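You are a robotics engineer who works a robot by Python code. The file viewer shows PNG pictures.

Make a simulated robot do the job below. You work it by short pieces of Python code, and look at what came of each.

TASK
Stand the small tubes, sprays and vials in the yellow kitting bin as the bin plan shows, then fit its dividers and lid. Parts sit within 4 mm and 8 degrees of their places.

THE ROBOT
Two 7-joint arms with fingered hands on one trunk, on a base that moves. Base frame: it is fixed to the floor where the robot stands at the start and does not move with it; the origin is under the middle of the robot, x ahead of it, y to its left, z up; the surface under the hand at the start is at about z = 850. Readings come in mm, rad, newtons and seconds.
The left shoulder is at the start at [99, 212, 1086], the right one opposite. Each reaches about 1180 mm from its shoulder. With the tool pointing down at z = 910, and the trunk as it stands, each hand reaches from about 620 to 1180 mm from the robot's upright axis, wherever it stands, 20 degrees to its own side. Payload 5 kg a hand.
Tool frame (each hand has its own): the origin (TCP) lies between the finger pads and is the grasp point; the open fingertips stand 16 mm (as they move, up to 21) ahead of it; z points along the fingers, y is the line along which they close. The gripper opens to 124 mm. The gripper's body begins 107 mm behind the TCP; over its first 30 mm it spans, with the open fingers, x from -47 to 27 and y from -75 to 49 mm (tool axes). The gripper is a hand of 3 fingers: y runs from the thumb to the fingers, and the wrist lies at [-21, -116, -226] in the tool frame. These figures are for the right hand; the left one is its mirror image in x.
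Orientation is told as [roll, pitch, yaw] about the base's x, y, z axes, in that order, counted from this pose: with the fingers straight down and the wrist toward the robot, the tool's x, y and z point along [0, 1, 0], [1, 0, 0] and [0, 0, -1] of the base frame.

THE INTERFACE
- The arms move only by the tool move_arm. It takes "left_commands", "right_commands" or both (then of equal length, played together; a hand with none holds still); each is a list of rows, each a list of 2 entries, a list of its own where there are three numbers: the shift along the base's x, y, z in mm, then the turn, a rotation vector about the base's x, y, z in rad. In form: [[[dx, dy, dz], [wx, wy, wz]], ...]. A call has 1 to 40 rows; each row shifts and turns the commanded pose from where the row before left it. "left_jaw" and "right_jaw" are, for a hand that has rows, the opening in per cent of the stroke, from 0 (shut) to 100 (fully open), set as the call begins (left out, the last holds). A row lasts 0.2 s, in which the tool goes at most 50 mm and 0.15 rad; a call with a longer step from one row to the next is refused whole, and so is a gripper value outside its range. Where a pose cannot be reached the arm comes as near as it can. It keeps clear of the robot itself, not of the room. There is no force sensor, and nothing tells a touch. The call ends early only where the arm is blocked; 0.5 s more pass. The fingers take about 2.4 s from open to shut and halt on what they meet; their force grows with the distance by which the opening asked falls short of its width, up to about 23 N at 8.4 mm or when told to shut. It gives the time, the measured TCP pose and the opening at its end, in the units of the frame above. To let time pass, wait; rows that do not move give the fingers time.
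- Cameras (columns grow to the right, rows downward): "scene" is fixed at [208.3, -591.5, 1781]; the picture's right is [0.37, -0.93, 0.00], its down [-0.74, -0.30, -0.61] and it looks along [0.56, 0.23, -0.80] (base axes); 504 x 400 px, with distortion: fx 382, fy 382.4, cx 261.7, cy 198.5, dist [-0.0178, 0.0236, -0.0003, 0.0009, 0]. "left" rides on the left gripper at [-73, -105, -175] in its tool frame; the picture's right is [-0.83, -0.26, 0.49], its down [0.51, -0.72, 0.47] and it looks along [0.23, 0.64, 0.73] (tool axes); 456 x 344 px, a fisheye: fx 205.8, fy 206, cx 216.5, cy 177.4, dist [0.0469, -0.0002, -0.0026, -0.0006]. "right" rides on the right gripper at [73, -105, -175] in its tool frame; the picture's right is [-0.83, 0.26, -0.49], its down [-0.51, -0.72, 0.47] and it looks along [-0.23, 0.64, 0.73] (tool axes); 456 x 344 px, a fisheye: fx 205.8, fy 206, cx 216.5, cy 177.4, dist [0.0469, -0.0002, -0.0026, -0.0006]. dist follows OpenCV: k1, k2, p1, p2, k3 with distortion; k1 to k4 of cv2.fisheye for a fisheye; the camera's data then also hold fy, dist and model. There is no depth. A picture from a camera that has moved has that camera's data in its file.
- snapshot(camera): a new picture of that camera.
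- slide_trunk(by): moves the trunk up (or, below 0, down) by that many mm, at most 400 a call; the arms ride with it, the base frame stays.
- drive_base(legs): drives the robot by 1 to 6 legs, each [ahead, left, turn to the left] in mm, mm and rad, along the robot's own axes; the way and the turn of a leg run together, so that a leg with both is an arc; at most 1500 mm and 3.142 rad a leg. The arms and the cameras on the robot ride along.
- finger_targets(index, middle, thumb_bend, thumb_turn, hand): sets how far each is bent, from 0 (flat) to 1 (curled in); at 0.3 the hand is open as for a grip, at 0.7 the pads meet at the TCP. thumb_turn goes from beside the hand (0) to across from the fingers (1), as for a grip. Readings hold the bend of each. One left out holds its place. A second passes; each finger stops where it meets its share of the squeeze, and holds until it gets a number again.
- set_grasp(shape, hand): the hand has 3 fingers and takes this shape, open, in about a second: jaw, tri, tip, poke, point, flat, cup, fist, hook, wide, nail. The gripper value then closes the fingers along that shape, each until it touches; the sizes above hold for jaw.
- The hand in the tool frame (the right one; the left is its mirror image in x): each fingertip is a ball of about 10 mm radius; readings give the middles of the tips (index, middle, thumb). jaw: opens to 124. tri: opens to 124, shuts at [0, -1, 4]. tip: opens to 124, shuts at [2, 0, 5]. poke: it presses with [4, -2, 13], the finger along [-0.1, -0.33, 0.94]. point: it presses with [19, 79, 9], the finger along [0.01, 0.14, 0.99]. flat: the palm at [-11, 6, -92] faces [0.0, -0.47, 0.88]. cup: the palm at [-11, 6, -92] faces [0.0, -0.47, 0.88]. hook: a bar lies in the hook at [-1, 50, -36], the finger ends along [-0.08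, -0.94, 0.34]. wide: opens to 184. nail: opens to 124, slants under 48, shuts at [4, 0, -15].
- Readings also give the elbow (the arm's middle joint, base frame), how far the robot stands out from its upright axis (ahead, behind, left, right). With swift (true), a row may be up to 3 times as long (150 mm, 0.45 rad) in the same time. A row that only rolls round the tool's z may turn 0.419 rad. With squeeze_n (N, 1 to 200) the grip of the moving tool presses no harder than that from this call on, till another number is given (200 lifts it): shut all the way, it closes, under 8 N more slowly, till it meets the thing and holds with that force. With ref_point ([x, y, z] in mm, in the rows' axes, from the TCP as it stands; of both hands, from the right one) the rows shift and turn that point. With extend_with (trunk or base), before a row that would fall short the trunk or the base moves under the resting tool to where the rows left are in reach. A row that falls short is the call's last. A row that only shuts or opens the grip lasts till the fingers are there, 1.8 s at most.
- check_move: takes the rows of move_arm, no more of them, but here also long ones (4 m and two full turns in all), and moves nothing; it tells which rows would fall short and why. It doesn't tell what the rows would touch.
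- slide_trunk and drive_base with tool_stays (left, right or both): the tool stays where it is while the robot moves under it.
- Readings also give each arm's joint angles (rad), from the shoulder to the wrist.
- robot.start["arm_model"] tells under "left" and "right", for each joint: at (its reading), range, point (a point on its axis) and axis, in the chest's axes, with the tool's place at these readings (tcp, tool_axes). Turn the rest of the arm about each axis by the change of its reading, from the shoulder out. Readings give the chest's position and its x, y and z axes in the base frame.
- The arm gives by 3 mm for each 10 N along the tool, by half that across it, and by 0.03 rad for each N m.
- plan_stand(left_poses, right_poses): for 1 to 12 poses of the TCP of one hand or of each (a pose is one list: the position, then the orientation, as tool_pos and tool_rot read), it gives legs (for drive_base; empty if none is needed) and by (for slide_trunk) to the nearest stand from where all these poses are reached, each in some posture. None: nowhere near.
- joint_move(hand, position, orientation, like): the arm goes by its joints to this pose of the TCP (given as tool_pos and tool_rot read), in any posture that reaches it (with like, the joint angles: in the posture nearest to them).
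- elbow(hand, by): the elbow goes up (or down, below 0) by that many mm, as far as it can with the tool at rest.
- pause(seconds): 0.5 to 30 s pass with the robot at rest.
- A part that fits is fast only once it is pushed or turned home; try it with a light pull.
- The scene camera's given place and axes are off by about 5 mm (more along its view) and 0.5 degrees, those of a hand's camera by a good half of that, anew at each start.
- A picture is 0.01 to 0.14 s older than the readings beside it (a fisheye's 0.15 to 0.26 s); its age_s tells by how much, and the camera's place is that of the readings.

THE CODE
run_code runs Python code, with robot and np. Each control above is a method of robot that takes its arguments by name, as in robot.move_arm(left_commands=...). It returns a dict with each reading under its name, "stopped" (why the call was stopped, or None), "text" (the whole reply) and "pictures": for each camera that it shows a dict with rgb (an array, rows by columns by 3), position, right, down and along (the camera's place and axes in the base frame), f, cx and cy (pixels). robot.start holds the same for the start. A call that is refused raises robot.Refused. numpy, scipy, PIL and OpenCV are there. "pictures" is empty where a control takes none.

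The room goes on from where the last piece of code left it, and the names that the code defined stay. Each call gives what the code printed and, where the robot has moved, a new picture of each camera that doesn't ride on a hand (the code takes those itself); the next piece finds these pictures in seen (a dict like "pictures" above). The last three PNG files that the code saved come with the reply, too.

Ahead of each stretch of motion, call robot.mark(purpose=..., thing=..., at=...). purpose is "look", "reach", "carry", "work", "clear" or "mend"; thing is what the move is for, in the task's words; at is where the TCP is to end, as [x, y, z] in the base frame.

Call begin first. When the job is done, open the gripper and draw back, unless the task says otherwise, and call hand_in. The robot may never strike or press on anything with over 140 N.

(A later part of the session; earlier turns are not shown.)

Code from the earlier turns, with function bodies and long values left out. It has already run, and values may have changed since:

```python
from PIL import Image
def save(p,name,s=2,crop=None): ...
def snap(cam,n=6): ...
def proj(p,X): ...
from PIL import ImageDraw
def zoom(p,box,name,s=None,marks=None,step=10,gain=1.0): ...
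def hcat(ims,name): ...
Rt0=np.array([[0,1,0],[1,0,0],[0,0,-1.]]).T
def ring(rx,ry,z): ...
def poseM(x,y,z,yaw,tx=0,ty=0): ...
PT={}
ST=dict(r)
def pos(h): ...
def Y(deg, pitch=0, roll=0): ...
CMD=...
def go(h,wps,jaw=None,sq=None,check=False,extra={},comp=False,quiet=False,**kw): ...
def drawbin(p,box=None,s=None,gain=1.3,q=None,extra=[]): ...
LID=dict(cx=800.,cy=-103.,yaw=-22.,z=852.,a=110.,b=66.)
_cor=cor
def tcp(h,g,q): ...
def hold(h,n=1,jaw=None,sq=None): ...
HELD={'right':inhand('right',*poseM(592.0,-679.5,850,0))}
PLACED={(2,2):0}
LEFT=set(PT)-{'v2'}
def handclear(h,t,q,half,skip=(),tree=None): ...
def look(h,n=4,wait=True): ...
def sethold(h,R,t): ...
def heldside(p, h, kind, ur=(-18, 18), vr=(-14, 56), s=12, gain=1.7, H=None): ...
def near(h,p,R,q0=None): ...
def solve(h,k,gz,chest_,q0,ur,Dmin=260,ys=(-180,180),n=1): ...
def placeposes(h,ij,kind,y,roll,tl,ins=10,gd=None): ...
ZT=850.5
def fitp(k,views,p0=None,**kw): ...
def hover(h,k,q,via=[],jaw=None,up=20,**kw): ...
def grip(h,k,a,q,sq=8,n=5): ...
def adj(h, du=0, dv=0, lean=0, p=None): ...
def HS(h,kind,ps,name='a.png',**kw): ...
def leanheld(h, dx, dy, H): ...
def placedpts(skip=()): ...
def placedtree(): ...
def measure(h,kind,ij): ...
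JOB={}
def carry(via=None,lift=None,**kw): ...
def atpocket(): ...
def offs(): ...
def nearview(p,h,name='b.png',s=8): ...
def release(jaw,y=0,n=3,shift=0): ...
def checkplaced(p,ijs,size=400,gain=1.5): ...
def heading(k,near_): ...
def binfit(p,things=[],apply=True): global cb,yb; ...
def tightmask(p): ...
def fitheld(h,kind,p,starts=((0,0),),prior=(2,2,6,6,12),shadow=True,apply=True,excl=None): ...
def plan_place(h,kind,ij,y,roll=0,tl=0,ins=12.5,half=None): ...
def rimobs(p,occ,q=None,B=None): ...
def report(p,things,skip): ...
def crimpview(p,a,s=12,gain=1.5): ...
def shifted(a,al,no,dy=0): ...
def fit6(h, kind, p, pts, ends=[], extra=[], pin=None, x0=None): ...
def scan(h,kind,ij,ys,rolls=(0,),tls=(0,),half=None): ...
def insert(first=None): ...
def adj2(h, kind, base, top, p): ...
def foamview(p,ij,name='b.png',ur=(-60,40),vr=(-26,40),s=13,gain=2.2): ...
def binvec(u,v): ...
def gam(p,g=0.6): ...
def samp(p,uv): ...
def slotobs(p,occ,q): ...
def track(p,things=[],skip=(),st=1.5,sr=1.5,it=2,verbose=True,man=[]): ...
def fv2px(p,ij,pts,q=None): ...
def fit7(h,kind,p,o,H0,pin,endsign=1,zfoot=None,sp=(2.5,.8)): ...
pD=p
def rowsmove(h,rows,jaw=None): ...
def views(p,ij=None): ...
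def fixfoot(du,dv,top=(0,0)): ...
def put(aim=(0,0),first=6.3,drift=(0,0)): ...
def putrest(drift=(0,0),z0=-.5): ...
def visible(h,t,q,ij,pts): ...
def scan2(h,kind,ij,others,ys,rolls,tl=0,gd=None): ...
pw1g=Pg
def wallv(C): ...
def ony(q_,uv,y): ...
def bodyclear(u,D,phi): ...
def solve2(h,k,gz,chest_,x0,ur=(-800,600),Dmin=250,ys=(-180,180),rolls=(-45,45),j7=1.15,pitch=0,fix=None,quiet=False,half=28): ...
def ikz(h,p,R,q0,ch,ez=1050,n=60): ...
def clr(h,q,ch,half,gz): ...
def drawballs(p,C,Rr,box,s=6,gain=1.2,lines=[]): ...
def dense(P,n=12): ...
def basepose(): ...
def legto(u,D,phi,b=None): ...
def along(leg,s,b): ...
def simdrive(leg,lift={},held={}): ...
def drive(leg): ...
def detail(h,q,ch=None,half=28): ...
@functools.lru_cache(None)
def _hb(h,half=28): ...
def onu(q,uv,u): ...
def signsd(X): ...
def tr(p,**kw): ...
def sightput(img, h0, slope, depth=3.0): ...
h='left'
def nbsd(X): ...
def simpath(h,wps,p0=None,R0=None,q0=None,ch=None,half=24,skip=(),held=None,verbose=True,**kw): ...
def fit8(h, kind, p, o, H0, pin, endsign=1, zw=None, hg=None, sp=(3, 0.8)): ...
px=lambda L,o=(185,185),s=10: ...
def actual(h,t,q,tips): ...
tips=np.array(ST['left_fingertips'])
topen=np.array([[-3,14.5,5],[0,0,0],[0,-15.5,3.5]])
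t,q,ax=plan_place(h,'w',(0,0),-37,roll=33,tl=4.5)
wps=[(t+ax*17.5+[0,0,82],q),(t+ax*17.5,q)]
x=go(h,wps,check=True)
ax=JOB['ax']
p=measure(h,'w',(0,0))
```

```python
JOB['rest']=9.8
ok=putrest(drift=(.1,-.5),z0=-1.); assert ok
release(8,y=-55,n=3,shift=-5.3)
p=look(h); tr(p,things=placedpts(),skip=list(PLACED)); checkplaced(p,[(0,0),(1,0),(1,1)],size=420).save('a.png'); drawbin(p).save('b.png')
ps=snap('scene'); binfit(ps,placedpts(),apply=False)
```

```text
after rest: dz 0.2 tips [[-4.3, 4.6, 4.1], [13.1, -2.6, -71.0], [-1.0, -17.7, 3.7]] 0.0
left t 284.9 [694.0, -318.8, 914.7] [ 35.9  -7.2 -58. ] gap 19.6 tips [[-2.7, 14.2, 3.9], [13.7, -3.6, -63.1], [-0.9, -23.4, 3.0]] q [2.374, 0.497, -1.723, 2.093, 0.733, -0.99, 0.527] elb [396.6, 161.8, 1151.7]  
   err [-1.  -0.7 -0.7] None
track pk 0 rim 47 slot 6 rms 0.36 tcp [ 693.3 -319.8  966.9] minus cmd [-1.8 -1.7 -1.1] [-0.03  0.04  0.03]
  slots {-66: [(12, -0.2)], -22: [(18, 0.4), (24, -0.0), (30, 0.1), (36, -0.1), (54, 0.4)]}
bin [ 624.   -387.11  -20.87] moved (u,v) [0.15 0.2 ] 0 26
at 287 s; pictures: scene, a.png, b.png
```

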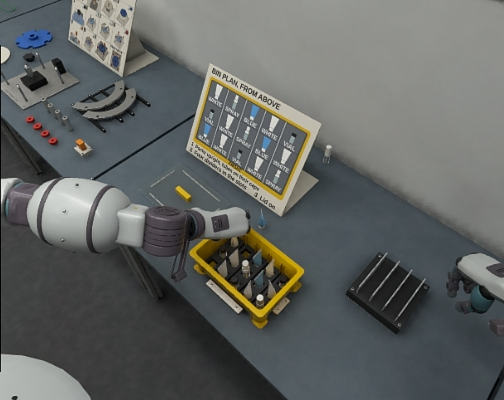

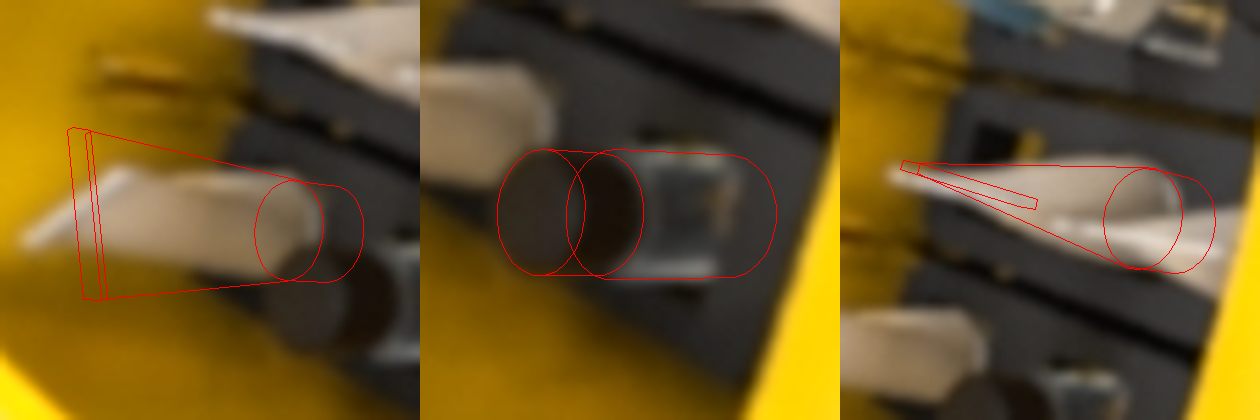

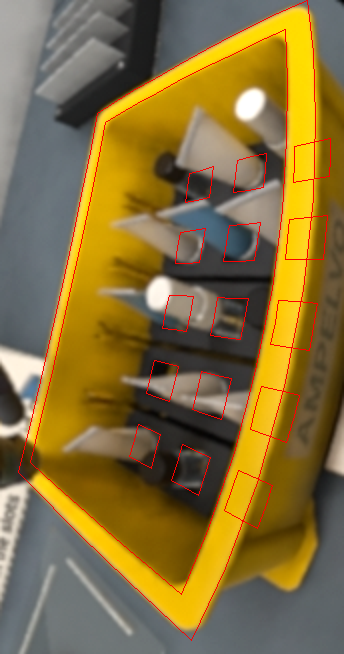

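```python
PLACED[(0,0)]=35
print(LID)
h='left'; qLid=Y(-22,0,0); tl_=np.array([794.8,-102.1,945.])
wps=[(CMD[h][0]+[0,0,25],None),(np.array([770,-170,985.]),qLid),(tl_,qLid)]
simpath(h,wps,half=30); robot.mark(purpose='reach',thing='lid',at=[794.8,-102.1,872.])
go(h,wps,jaw=40,v=45)
pLid=look(h); save(pLid,'a.png',s=2.8)
ps=snap('scene'); binfit(ps,placedpts(),apply=False)
h='right'; b1=PT['b1']
for hd in (-45,-35,-25):
    R=Y(hd,-4,28); t=tcp(h,[b1[0],b1[1],907],R); wps=[(np.array([760,-480,1010.]),R),(t+[0,0,55],R),(t,R)]; simpath(h,wps,half=26,skip=['b1']); go(h,wps,check=True)
for tl in (3,5): scan2('right','b',(2,0),[],(35,40,45,50),(24,28,32),tl=tl)
```

```text
{'cx': np.float64(794.8069396804356), 'cy': np.float64(-102.06240094389959), 'yaw': np.float64(-21.987914000391292), 'z': np.float64(852.4065561457313), 'a': np.float64(109.72173310105899), 'b': np.float64(65.65948980195758)}
{'sign': (130.0, 0.96), 'wall': (395.0, 0.74), 'bin': (26.0, 0.0), 'things': (80.0, 0.0), 'placed': (47.0, 0.0), 'nb': (657.0, 0.96), 'held': (99.0, 0.0), 'margin': (0.43, 0.0), '-err': (-0.0, 0.7)} q [ 2.28  0.68 -1.5   1.61  1.41 -1.08  0.38] cam (-36, 101) elb [ 343.  224. 1118.]
left t 289.2 [794.0, -101.4, 945.3] [  0.1  -0.2 -22.2] gap 48.2 tips [[-0.5, 33.6, 4.4], [13.1, -4.7, -57.1], [-0.2, -34.5, 3.6]] q [2.36, 0.681, -1.616, 1.614, 1.459, -1.011, 0.396] elb [338.6, 225.6, 1144.9]  
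   err [-0.8  0.7  0.3] [-0.01 -0.18 -0.17]
bin [ 624.03 -386.32  -20.51] moved (u,v) [-0.61 -0.04] 0 30
{'sign': (50.0, 0.97), 'wall': (248.0, 0.0), 'bin': (9.0, 0.97), 'things': (51.0, 0.97), 'placed': (41.0, 0.97), 'nb': (884.0, 0.97), 'held': (99.0, 0.0), 'margin': (0.16, 0.85), '-err': (-0.0, 0.15)} q [ 1.93  0.82 -1.23  2.08  0.61 -1.8   2.17] cam (-77, 75) elb [ 511. -787. 1002.]
16 every row is in reach
{'sign': (49.0, 0.97), 'wall': (248.0, 0.0), 'bin': (10.0, 0.97), 'things': (50.0, 0.97), 'placed': (44.0, 0.97), 'nb': (888.0, 0.97), 'held': (99.0, 0.0), 'margin': (0.32, 0.85), '-err': (-0.0, 0.0)} q [ 1.91  0.89 -1.2   2.1   0.63 -1.64  2.02] cam (-91, 57) elb [ 493. -813. 1001.]
15 every row is in reach
{'sign': (48.0, 0.97), 'wall': (248.0, 0.0), 'bin': (12.0, 0.97), 'things': (50.0, 0.97), 'placed': (47.0, 0.97), 'nb': (888.0, 0.97), 'held': (99.0, 0.0), 'margin': (0.34, 0.64), '-err': (-0.0, 0.87)} q [ 1.88  0.94 -1.17  2.1   0.69 -1.47  1.86] cam (-101, 37) elb [ 476. -836. 1001.]
15 every row is in reach
right b (2, 0) tl 3 (yaw: bin/parts/vis)
   24   35:  2/ 11/9   40:  4/ 10/9   45:  2/  9/9   50:  0/  8/9
   28   35:  3/  9/9   40:  5/  8/9   45:  3/  8/9   50:  1/  7/9
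   32   35:  4/  8/9   40:  5/  7/9   45:  4/  6/9   50:  2/  6/9
right b (2, 0) tl 5 (yaw: bin/parts/vis)
   24   35:  4/  9/9   40:  6/  8/9   45:  4/  7/9   50:  2/  6/9
   28   35:  5/  8/9   40:  6/  7/9   45:  5/  6/9   50:  3/  5/9
   32   35:  6/  6/9   40:  6/  5/9   45:  5/  4/9   50:  4/  4/9
at 290 s; pictures: scene, a.png
```

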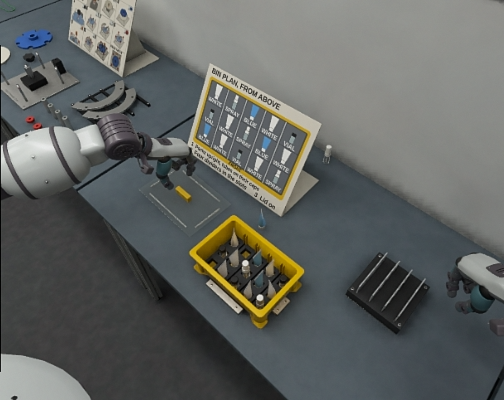

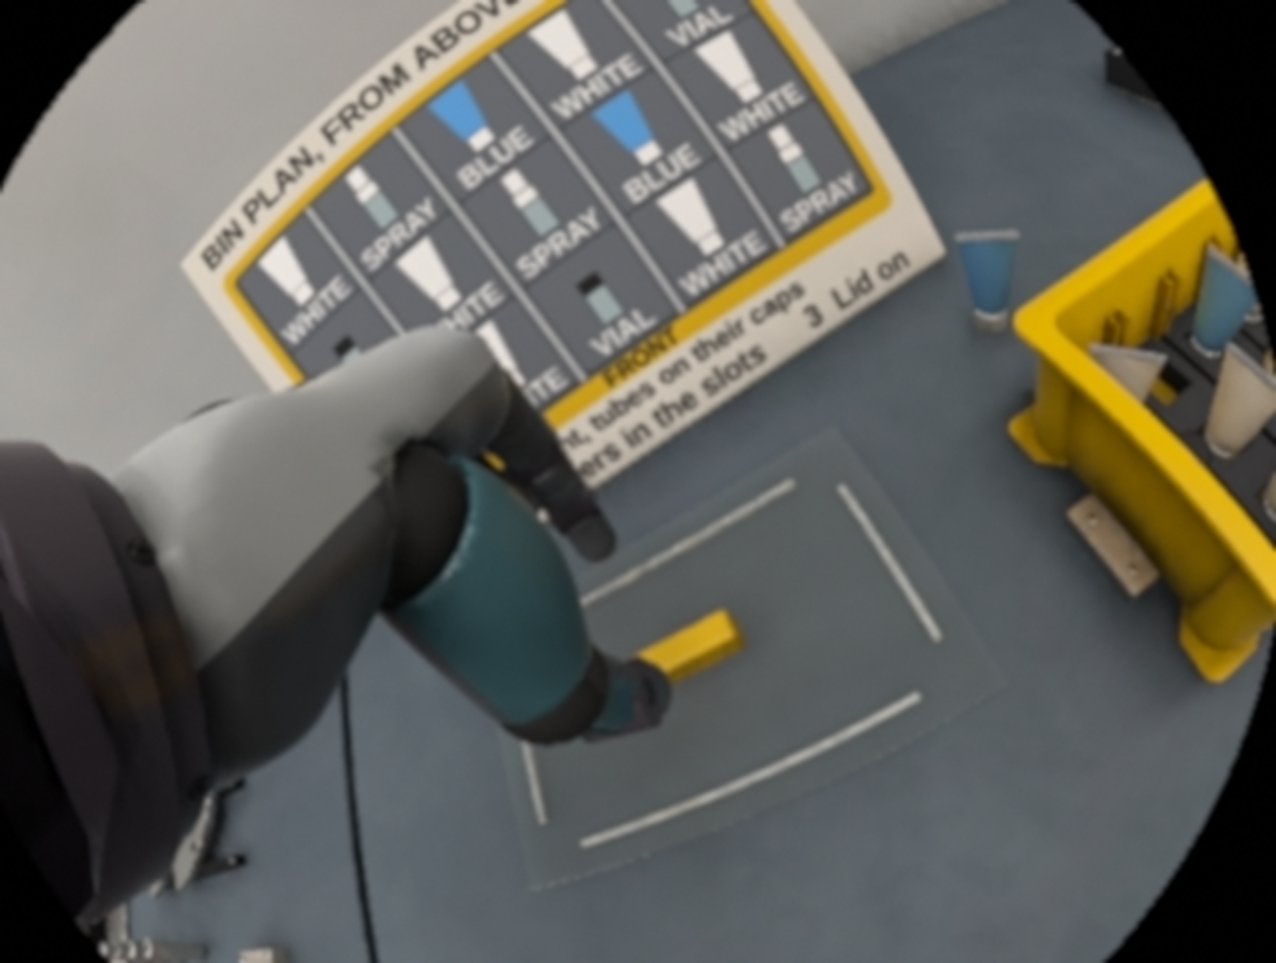

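```python
binfit(ps,placedpts(),apply=True)
h='right'; qB=Y(-42,-4,28)
p,a2,im=hover(h,'b1',qB,via=[(np.array([760,-480,1010.]),qB)],jaw=24,up=21,v=48)
hcat([im,crimpview(p,a2)],'a.png'); save(p,'b.png',s=2.5); pb=p
```

```text
bin [ 624.03 -386.32  -20.51] moved (u,v) [-0.61 -0.04] 0 30
clear {'things': np.float64(53.2), 'bin': np.float64(10.5), 'table': np.float64(45.8), 'wall': np.float64(329.7)}
right t 293.1 [786.2, -364.4, 931.4] [ 27.8  -4.  -41.9] gap 29.8 tips [[1.8, 23.2, 4.6], [-12.1, -4.6, -58.1], [0.0, -24.8, 3.7]] q [1.932, 0.831, -1.182, 2.08, 0.63, -1.78, 2.091] elb [507.4, -790.1, 1004.5]  
   err [0.8 1.9 0.3] [-0.12  0.09  0.05]
prior [ 786.7 -363.8] 30.5 now [ 784.  -362.8] 26.6 rms 4.4
at 294 s; pictures: scene, a.png, b.png
```

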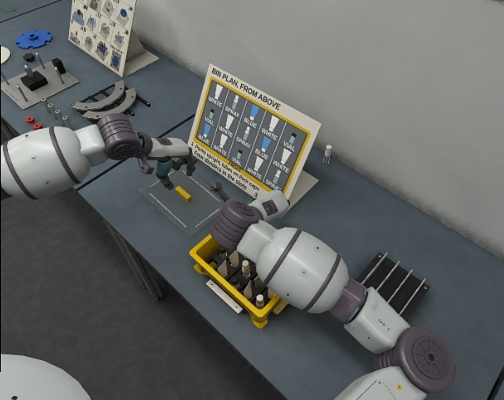

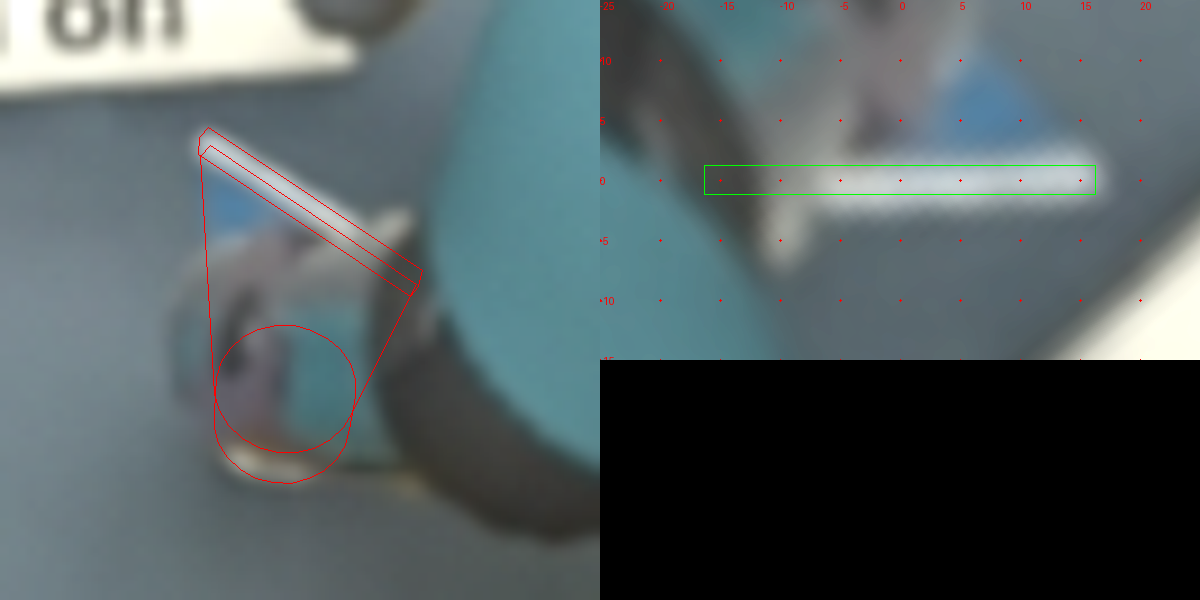

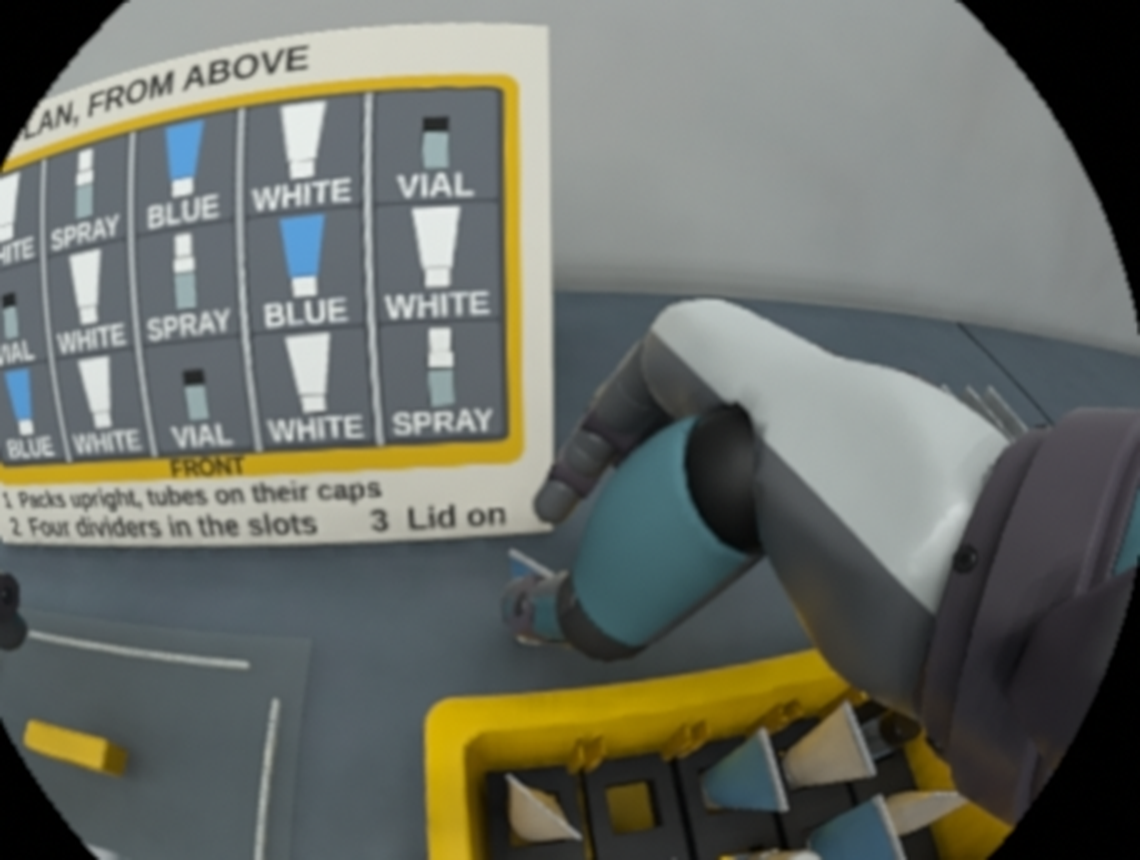

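```python
ims=[]
for pp in (pw1g,pD):
    q=_cor(pp); Rt=pp['tool'][1].as_matrix()@Rt0; pin=(pp['tips'][0]+pp['tips'][2])/2; box=(175,205,245,270); s=9
    im=Image.fromarray(gam(pp,.6)['rgb']).crop(box).resize((70*s,65*s),Image.BICUBIC); d=ImageDraw.Draw(im)
    for ro,col in((10,(255,0,0)),(16,(0,255,0)),(22,(0,128,255)),(28,(255,255,0))):
        Rl=(Y(0,-5,ro).as_matrix()@Rt0).T; X=(ring(10.2,10.2,-56)@Rl.T+pin)@Rt.T+pp['tool'][0]; u=(proj(q,X)-[box[0]-.5,box[1]-.5])*s; d.line([tuple(a) for a in u]+[tuple(u[0])],fill=col)
    ims.append(im)
hcat(ims,'a.png')
for tl in (6,8): scan2('right','b',(2,0),[],(35,40,45),(12,16,20),tl=tl)
```

```text
right b (2, 0) tl 6 (yaw: bin/parts/vis)
   12   35:  3/ 12/6   40:  4/ 11/6   45:  2/ 10/9
   16   35:  3/ 11/9   40:  5/ 10/9   45:  3/  9/9
   20   35:  4/ 10/9   40:  6/  8/9   45:  4/  8/9
right b (2, 0) tl 8 (yaw: bin/parts/vis)
   12   35:  4/ 11/9   40:  6/  9/9   45:  4/  8/9
   16   35:  5/  9/9   40:  7/  8/9   45:  5/  7/9
   20   35:  6/  8/9   40:  8/  7/9   45:  6/  6/9
at 294 s; pictures: a.png
```

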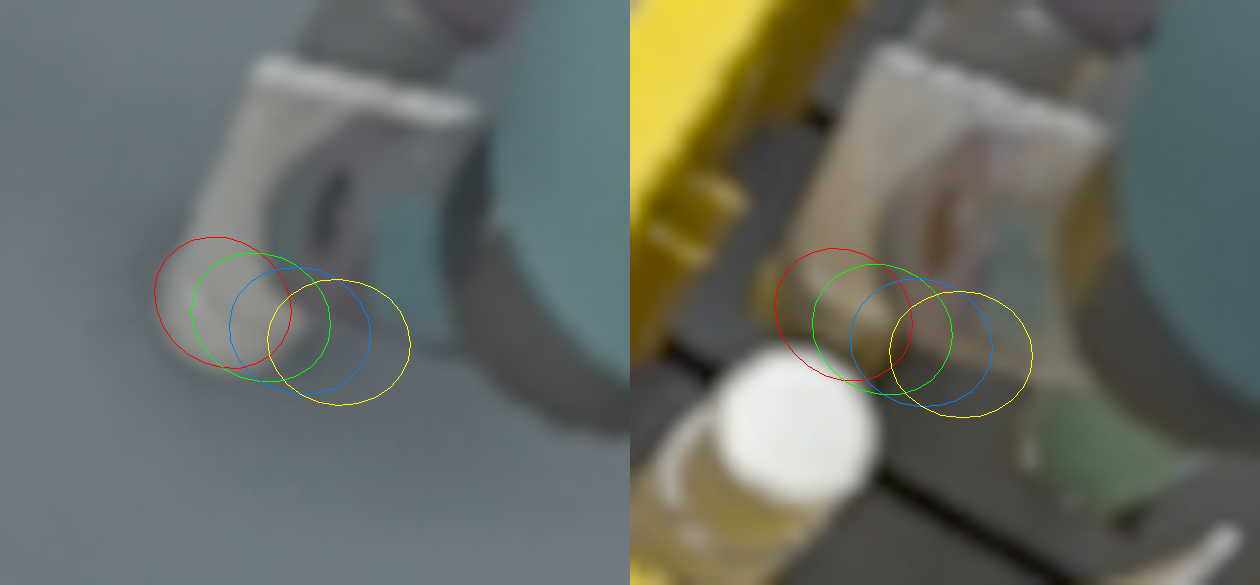

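```python
qB=Y(-45,-4,22); a3=shifted(a2,.2,0,2); PT['b1']=a3
t=tcp(h,[a3[0],a3[1],ZT+56.5],qB); print(handclear(h,t,qB,24.5,['b1']))
go(h,[(t,qB)],v=12,w=.06,ease=(),end=(.5,),quiet=True)
hold(h,5,jaw=0,sq=8); Pg=look(h,wait=False); LEFT.discard('b1')
sethold(h,*poseM(a3[0],a3[1],ZT,np.radians(-45+90-3)))
heldside(gam(Pg,.75),h,'b',ur=(-25,25),vr=(-35,80),s=8,gain=1.2).save('a.png'); zoom(gam(Pg,.75),(175,195,255,275),'b.png',s=12,step=5,gain=1.2)
```

```text
{'things': np.float64(54.8), 'bin': np.float64(10.0), 'table': np.float64(45.8), 'wall': np.float64(331.6)}
right t 297.1 [782.7, -365.1, 910.9] [ 21.8  -3.7 -44.9] gap 2.5 tips [[3.0, 9.8, 5.4], [-12.2, -4.1, -70.3], [-0.4, -11.6, 3.8]] q [1.953, 0.778, -1.222, 2.033, 0.661, -1.883, 2.096] elb [522.8, -767.7, 1006.1]  
   err [-0.3 -0.2  0.5]
at 297 s; pictures: scene, a.png, b.png
```

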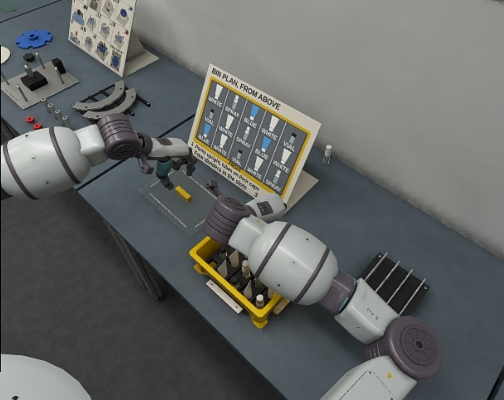

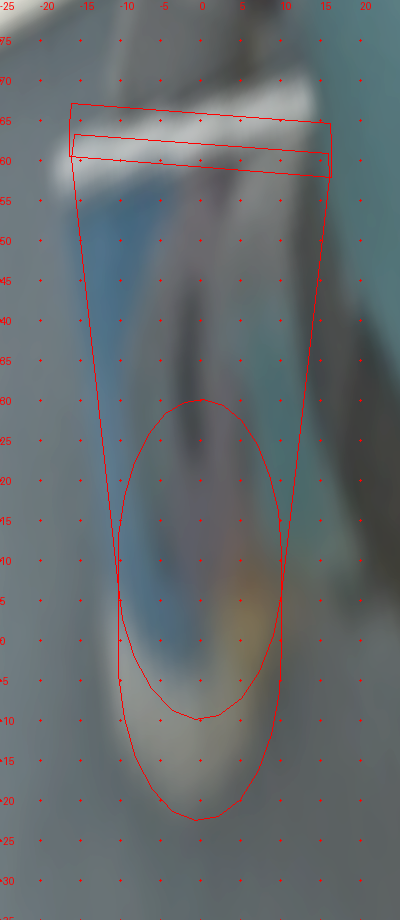

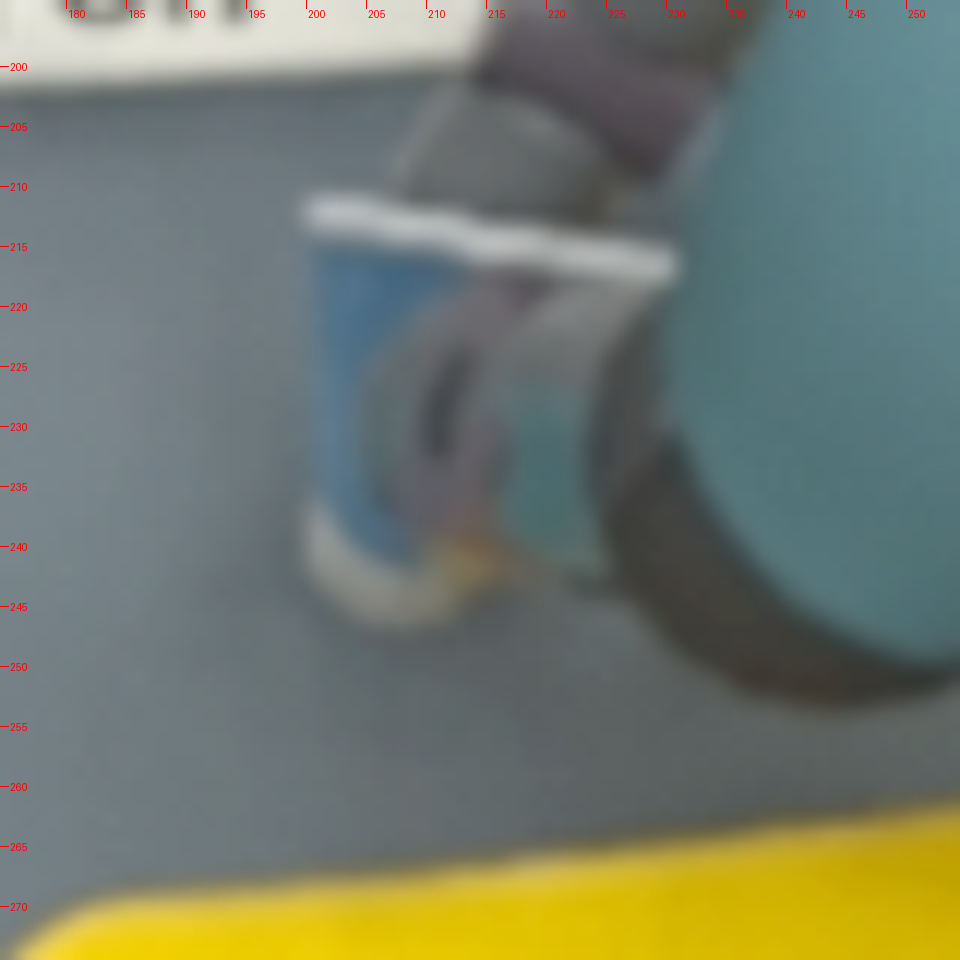

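```python
O=(175,195)
o=dict(out=px([(307,510),(309,555),(332,598),(370,622),(410,627),(450,613),(478,593)],O,12),end=px([(312,210)],O,12)[0],line=px([(400,224),(500,243),(600,256),(660,264)],O,12))
pin=(Pg['tips'][0]+Pg['tips'][2])/2; es=1 if HELD[h][0][0,0]>0 else -1
HELD[h]=fit8(h,'b',Pg,o,HELD[h],pin,endsign=es,zw=(ZT,.7))
tips=np.array(ST[h+'_fingertips']); topen=np.array([[3,14.5,5],[0,0,0],[0,-15.5,3.5]])
for y in (36,40,44):
    t,q,ax=plan_place(h,'b',(2,0),y,roll=22,tl=5); print('   ',y,'vis',visible(h,t+ax*15,q,(2,0),placedtree().data),actual(h,t,q,tips),'|| open',actual(h,t,q,topen))
t,q,ax=plan_place(h,'b',(2,0),40,roll=22,tl=5); JOB['up']=18.5
p0=CMD[h][0]; via=[(p0+[0,0,45],None),(p0+[-8,0,102],None)]
wps=via+[(t+ax*18.5+[0,0,80],q),(t+ax*18.5,q)]; simpath(h,wps,held='b',half=12); x=go(h,wps,check=True); assert 'every row' in x['text']
heldside(gam(Pg,.75),h,'b',ur=(-25,25),vr=(-35,80),s=8,gain=1.2).save('c.png')
```

```text
res [-0.2 -0.1  0.2  0.2  0.  -0.5  0.1  0.1  0.2 -0.2  0.5  0.  -0.2 -0.4 -0.1 -0.1 -0.   0.7 -0.1] 
 foot [-18.4  -3.5  56.8] world axis [-0.018  0.016  1.   ] x in tool [ 0.92 -0.18  0.36] grip [-1.1 -0.1 55.9]
tilt 5.0 bin (np.float64(3.9), array([  1., -25., -19.])) parts 7.1
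    36 vis 9 hand-bin 6.5 at [  1. -22. -19.] parts 8.6 | part-bin 5.2 || open hand-bin 3.9 at [  1. -25. -19.] parts 7.1 | part-bin 5.2
tilt 5.0 bin (np.float64(5.5), array([  1., -25., -19.])) parts 6.2
    40 vis 9 hand-bin 7.9 at [  1. -22. -19.] parts 7.9 | part-bin 5.2 || open hand-bin 5.5 at [  1. -25. -19.] parts 6.2 | part-bin 5.2
tilt 5.0 bin (np.float64(5.3), array([  2.,  23., -12.])) parts 5.5
    44 vis 9 hand-bin 7.9 at [  3.  23. -20.] parts 7.2 | part-bin 5.2 || open hand-bin 5.3 at [  2.  23. -12.] parts 5.5 | part-bin 5.2
tilt 5.0 bin (np.float64(5.5), array([  1., -25., -19.])) parts 6.2
{'sign': (67.0, 0.0), 'wall': (334.0, 0.0), 'bin': (11.0, 0.97), 'things': (68.0, 0.0), 'placed': (19.0, 0.97), 'nb': (889.0, 0.0), 'held': (53.0, 0.0), 'margin': (0.03, 0.19), '-err': (-0.0, 0.53)} q [ 1.87  1.04 -1.09  2.29  1.13 -1.14  1.28] cam (-96, 48) elb [ 447. -870. 1009.]
14 every row is in reach
at 297 s; pictures: scene, c.png
```

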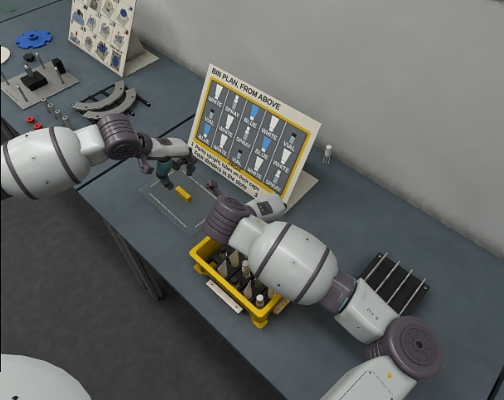

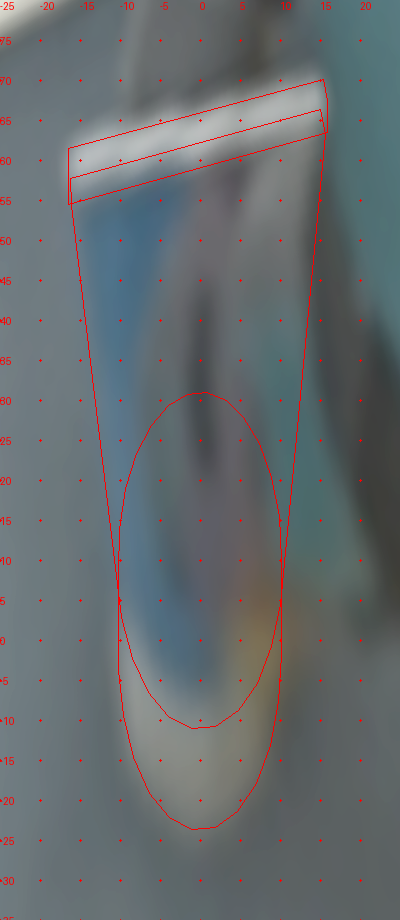

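```python
via=[(p0+[0,0,45],Y(-38,-4,22)),(p0+[-8,0,104],Y(-26,-4,22))]
p=carry(via=via,v=38); views(p); print(pos(h)-CMD[h][0])
```

```text
right t 300.2 [620.1, -299.3, 931.8] [26.6 -1.8 19.3] gap 2.5 tips [[3.0, 9.8, 5.4], [-12.4, -3.3, -70.5], [0.3, -11.9, 3.2]] q [1.813, 1.025, -1.042, 2.286, 1.114, -1.162, 1.267] elb [445.9, -869.0, 1001.1]  
   err [-0.2 -1.5 -0.1] [-0.13  0.01 -0.06]
track pk 0 rim 9 slot 3 rms 0.19 tcp [ 621.4 -299.5  931.7] minus cmd [ 1.1 -1.7 -0.3] [-0.01 -0.   -0.  ]
  slots {-66: [(-48, -0.1)], -22: [(-30, -0.0)], 22: [(-12, 0.1)]}
foot off (u,v,z) [ 1.36  1.71 -0.29]
foot seen at [0.  4.1] height 5.7 slope [ 0.36 -0.28] [[3.0, 9.8, 5.4], [-12.4, -3.3, -70.5], [0.3, -11.9, 3.2]]
[-0.30276208 -1.48301686 -0.31755528]
at 301 s; pictures: scene, a.png, b.png
```

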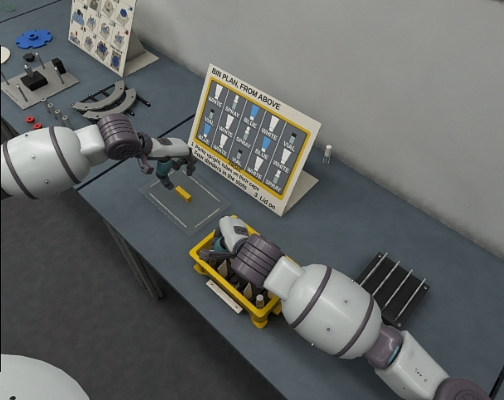

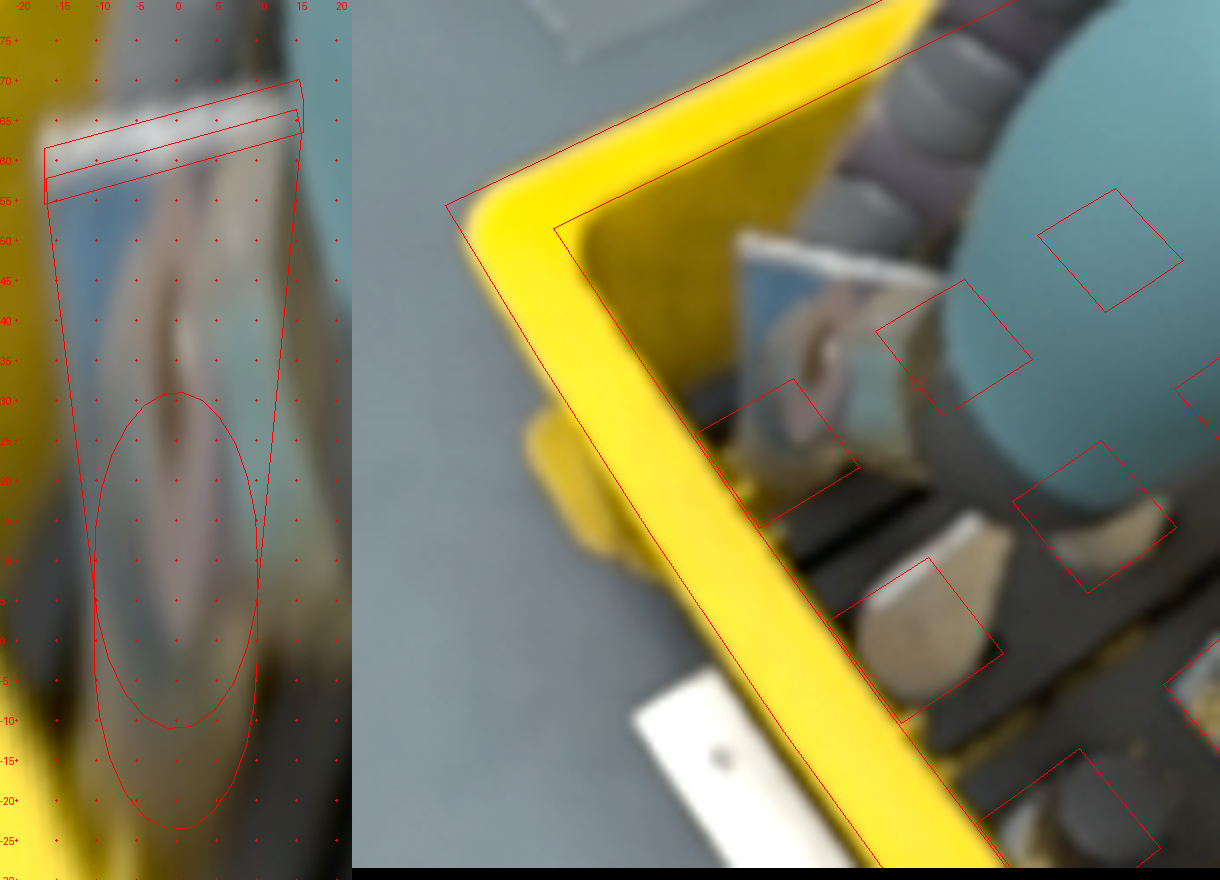

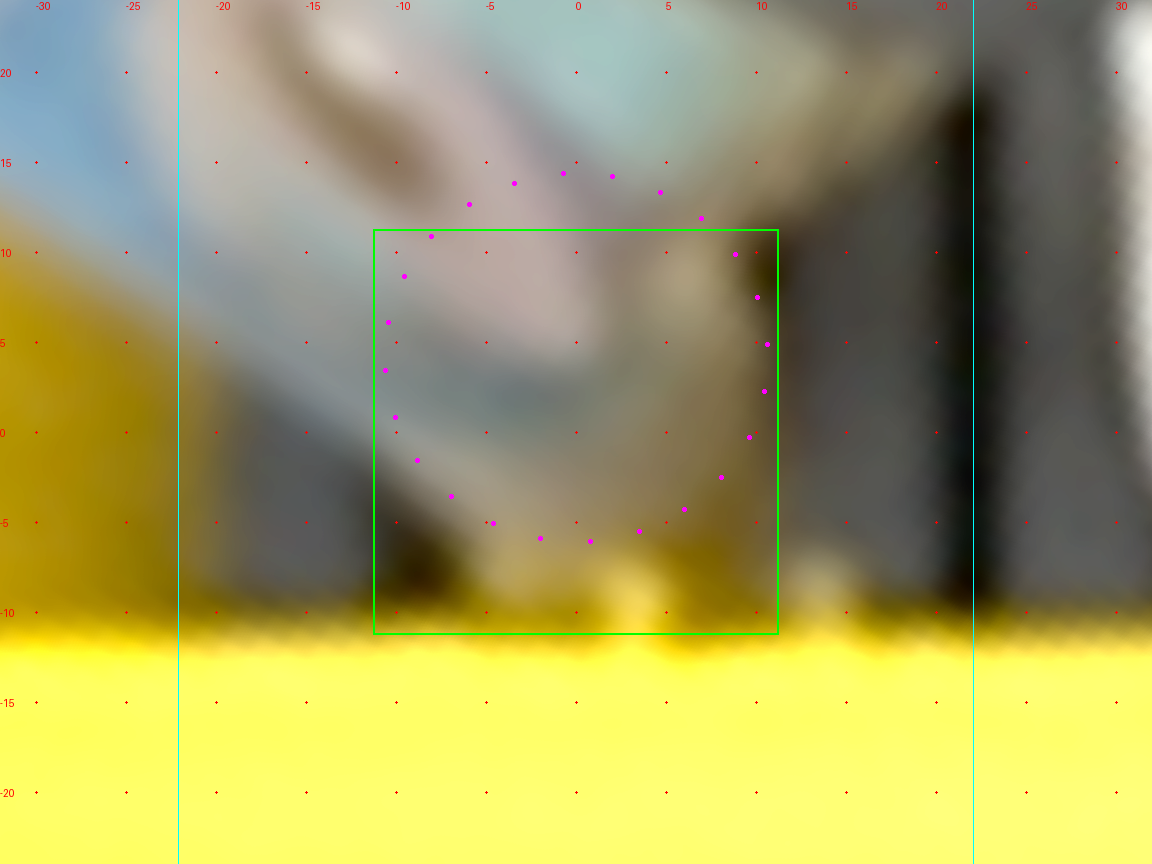

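```python
fixfoot(-.5,-.65)
JOB['up']=15; offs(); d=JOB['d']
rowsmove(h,[d*.6,d*.4]); p=atpocket(); views(p); print(pos(h)-CMD[h][0])
pp=snap('right',n=16); p['rgb']=pp['rgb']
def stretch(im,lo,hi): a=np.array(im).astype(float); return Image.fromarray(np.clip((a-lo)/(hi-lo)*255,0,255).astype(np.uint8))
q2=dict(p); q2['rgb']=np.clip(np.repeat(p['rgb'][...,2:3],3,2)*3.2,0,255).astype(np.uint8)
foamview(q2,(2,0),'c.png',ur=(-32,32),vr=(-24,24),s=18,gain=1)
```

```text
foot off (u,v,z) [1.08 1.28 3.2 ]
track pk 0 rim 7 slot 7 rms 0.53 tcp [ 620.5 -297.6  928.6] minus cmd [ 1.  -1.2 -0.1] [-0.01 -0.01 -0.  ]
  slots {-66: [(-48, -0.1)], -22: [(-30, -0.1), (-24, -0.3), (-18, -0.1), (-12, 0.0)], 22: [(-24, 0.2), (-12, 0.4)]}
foot off (u,v,z) [-0.53 -0.26  0.16]
foot seen at [-1.  1.] height 2.6 slope [ 0.36 -0.29] [[3.0, 9.8, 5.4], [-12.4, -3.3, -70.5], [0.3, -11.9, 3.2]]
[ 0.91892496 -0.14042234  0.4793355 ]
at 302 s; pictures: scene, a.png, b.png, c.png
```

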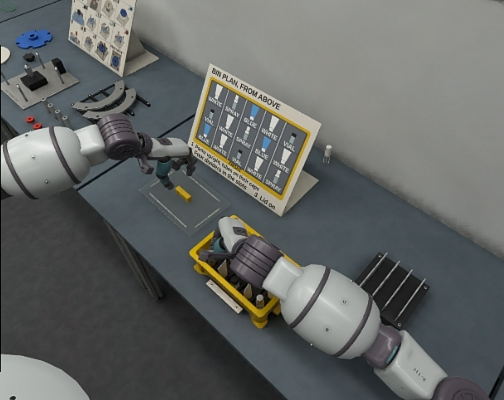

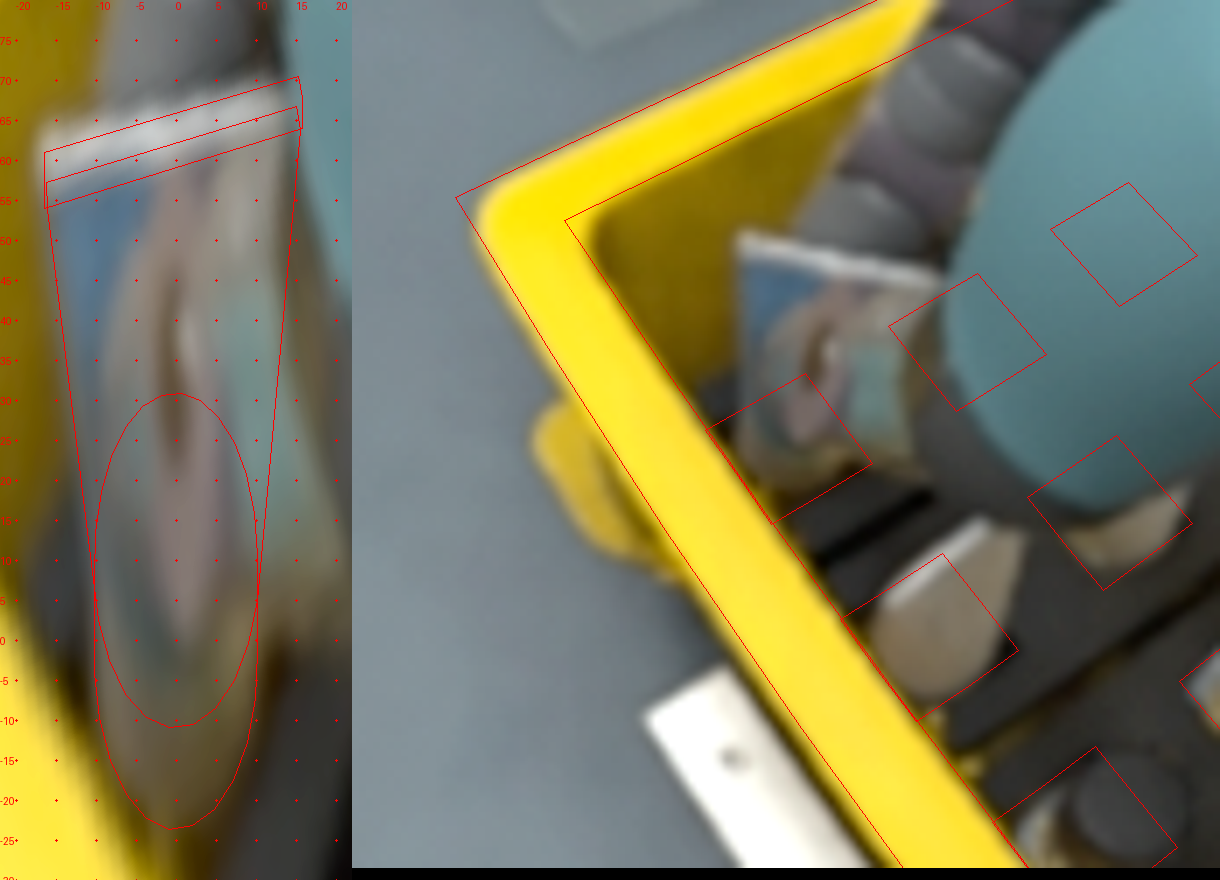

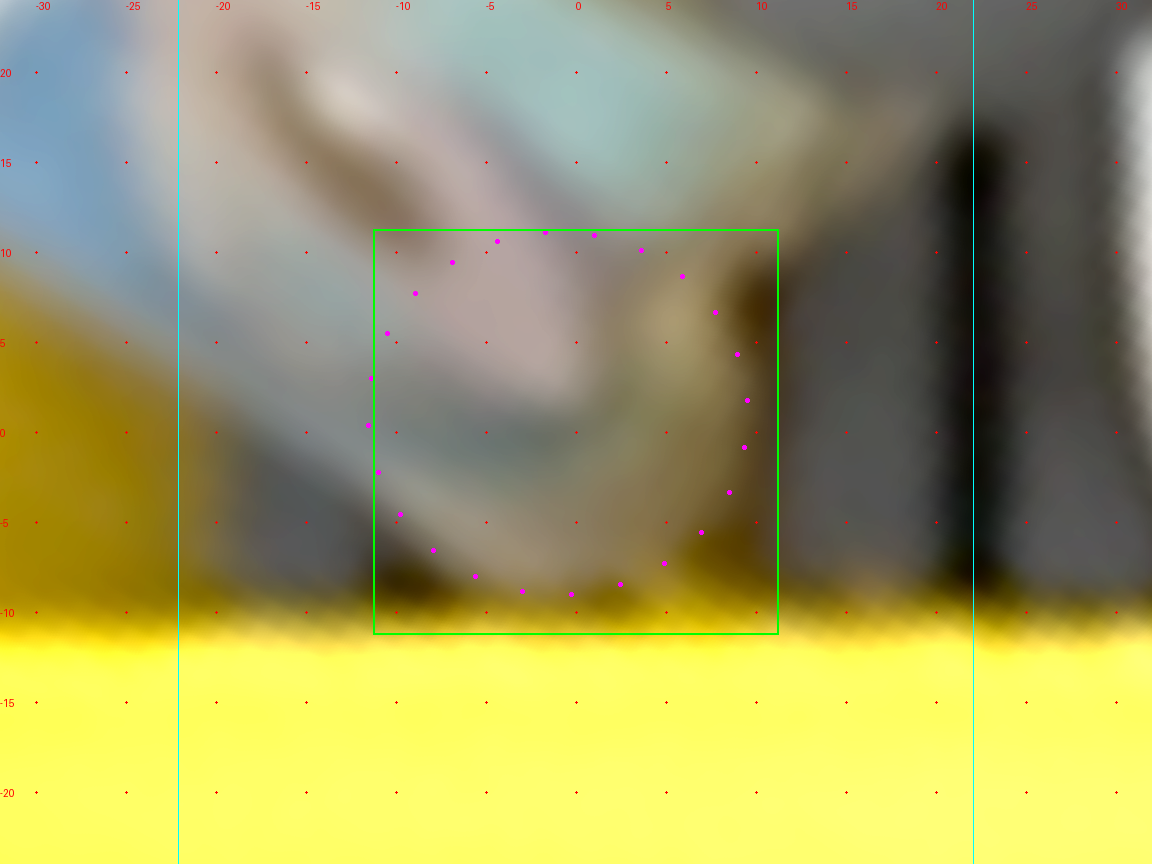

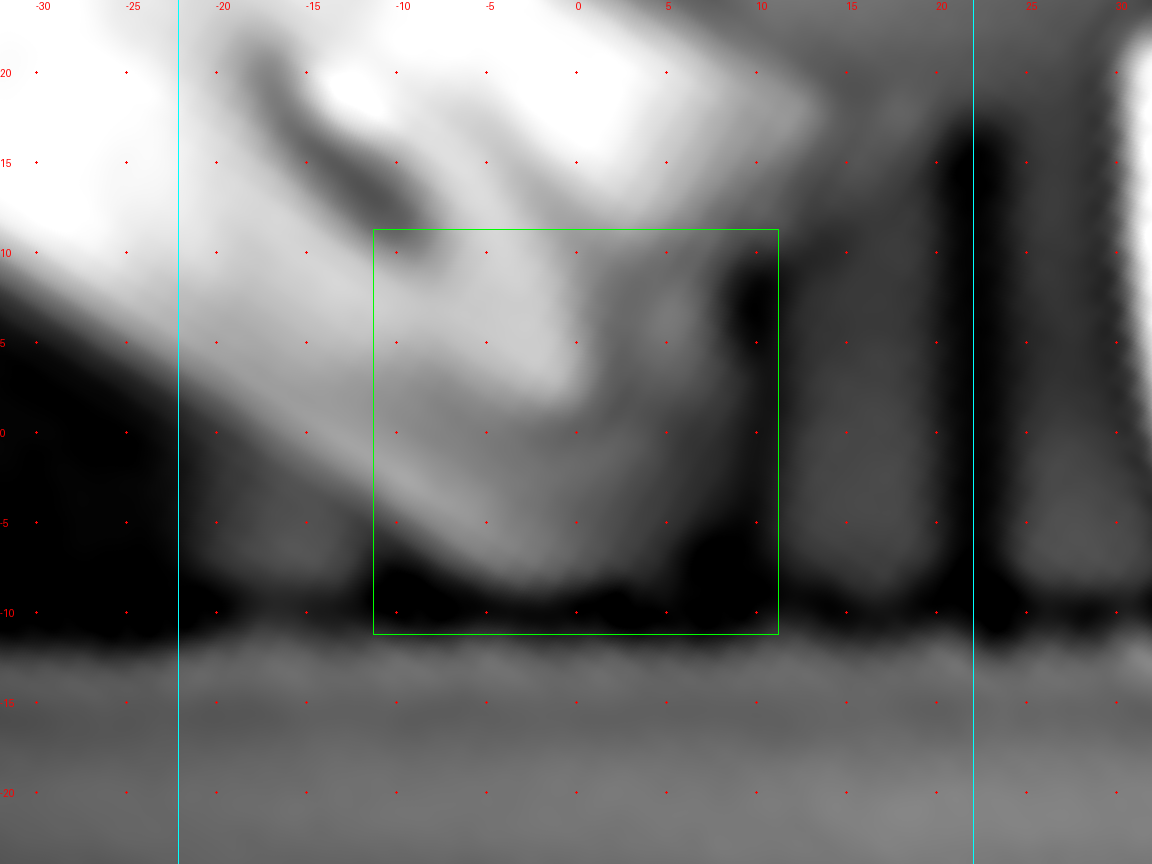

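```python
ok=put(aim=(-.55,.05),first=6)
if ok:
    release(8,y=-40,n=3)
    p=look(h); tr(p,things=placedpts(),skip=list(PLACED)); checkplaced(p,[(2,0),(2,1),(1,1)],size=420).save('a.png'); drawbin(p).save('b.png')
else:
    p=measure(h,'b',(2,0)); views(p)
```

```text
foot off (u,v,z) [-0.53 -0.26  0.16]
after first: dz -0.4 was 0.2 tips [[3.0, 9.8, 5.4], [-12.4, -3.3, -70.5], [0.3, -11.9, 3.2]] 2.5
after rest: dz 0.8 tips [[3.0, 9.8, 5.4], [-12.4, -3.3, -70.5], [0.4, -12.1, 2.9]] 2.5
right t 305.5 [620.5, -295.0, 912.8] [26.6 -1.8 19.3] gap 9.7 tips [[2.9, 15.2, 6.2], [-12.3, -4.1, -57.3], [0.5, -16.2, 2.6]] q [1.782, 1.021, -1.054, 2.29, 1.07, -1.145, 1.276] elb [443.3, -865.6, 990.8]  
   err [ 1.3  0.3 -0.8] None
track pk 0 rim 14 slot 7 rms 0.43 tcp [ 620.  -296.9  968. ] minus cmd [ 0.8 -1.6 -0. ] [-0.01 -0.01 -0.03]
  slots {-22: [(-24, -0.0), (-18, -0.1), (18, -0.4), (24, 0.0), (30, -0.1)], 22: [(-24, -0.1), (-18, 0.3), (-12, 0.4)]}
at 307 s; pictures: scene, a.png, b.png
```

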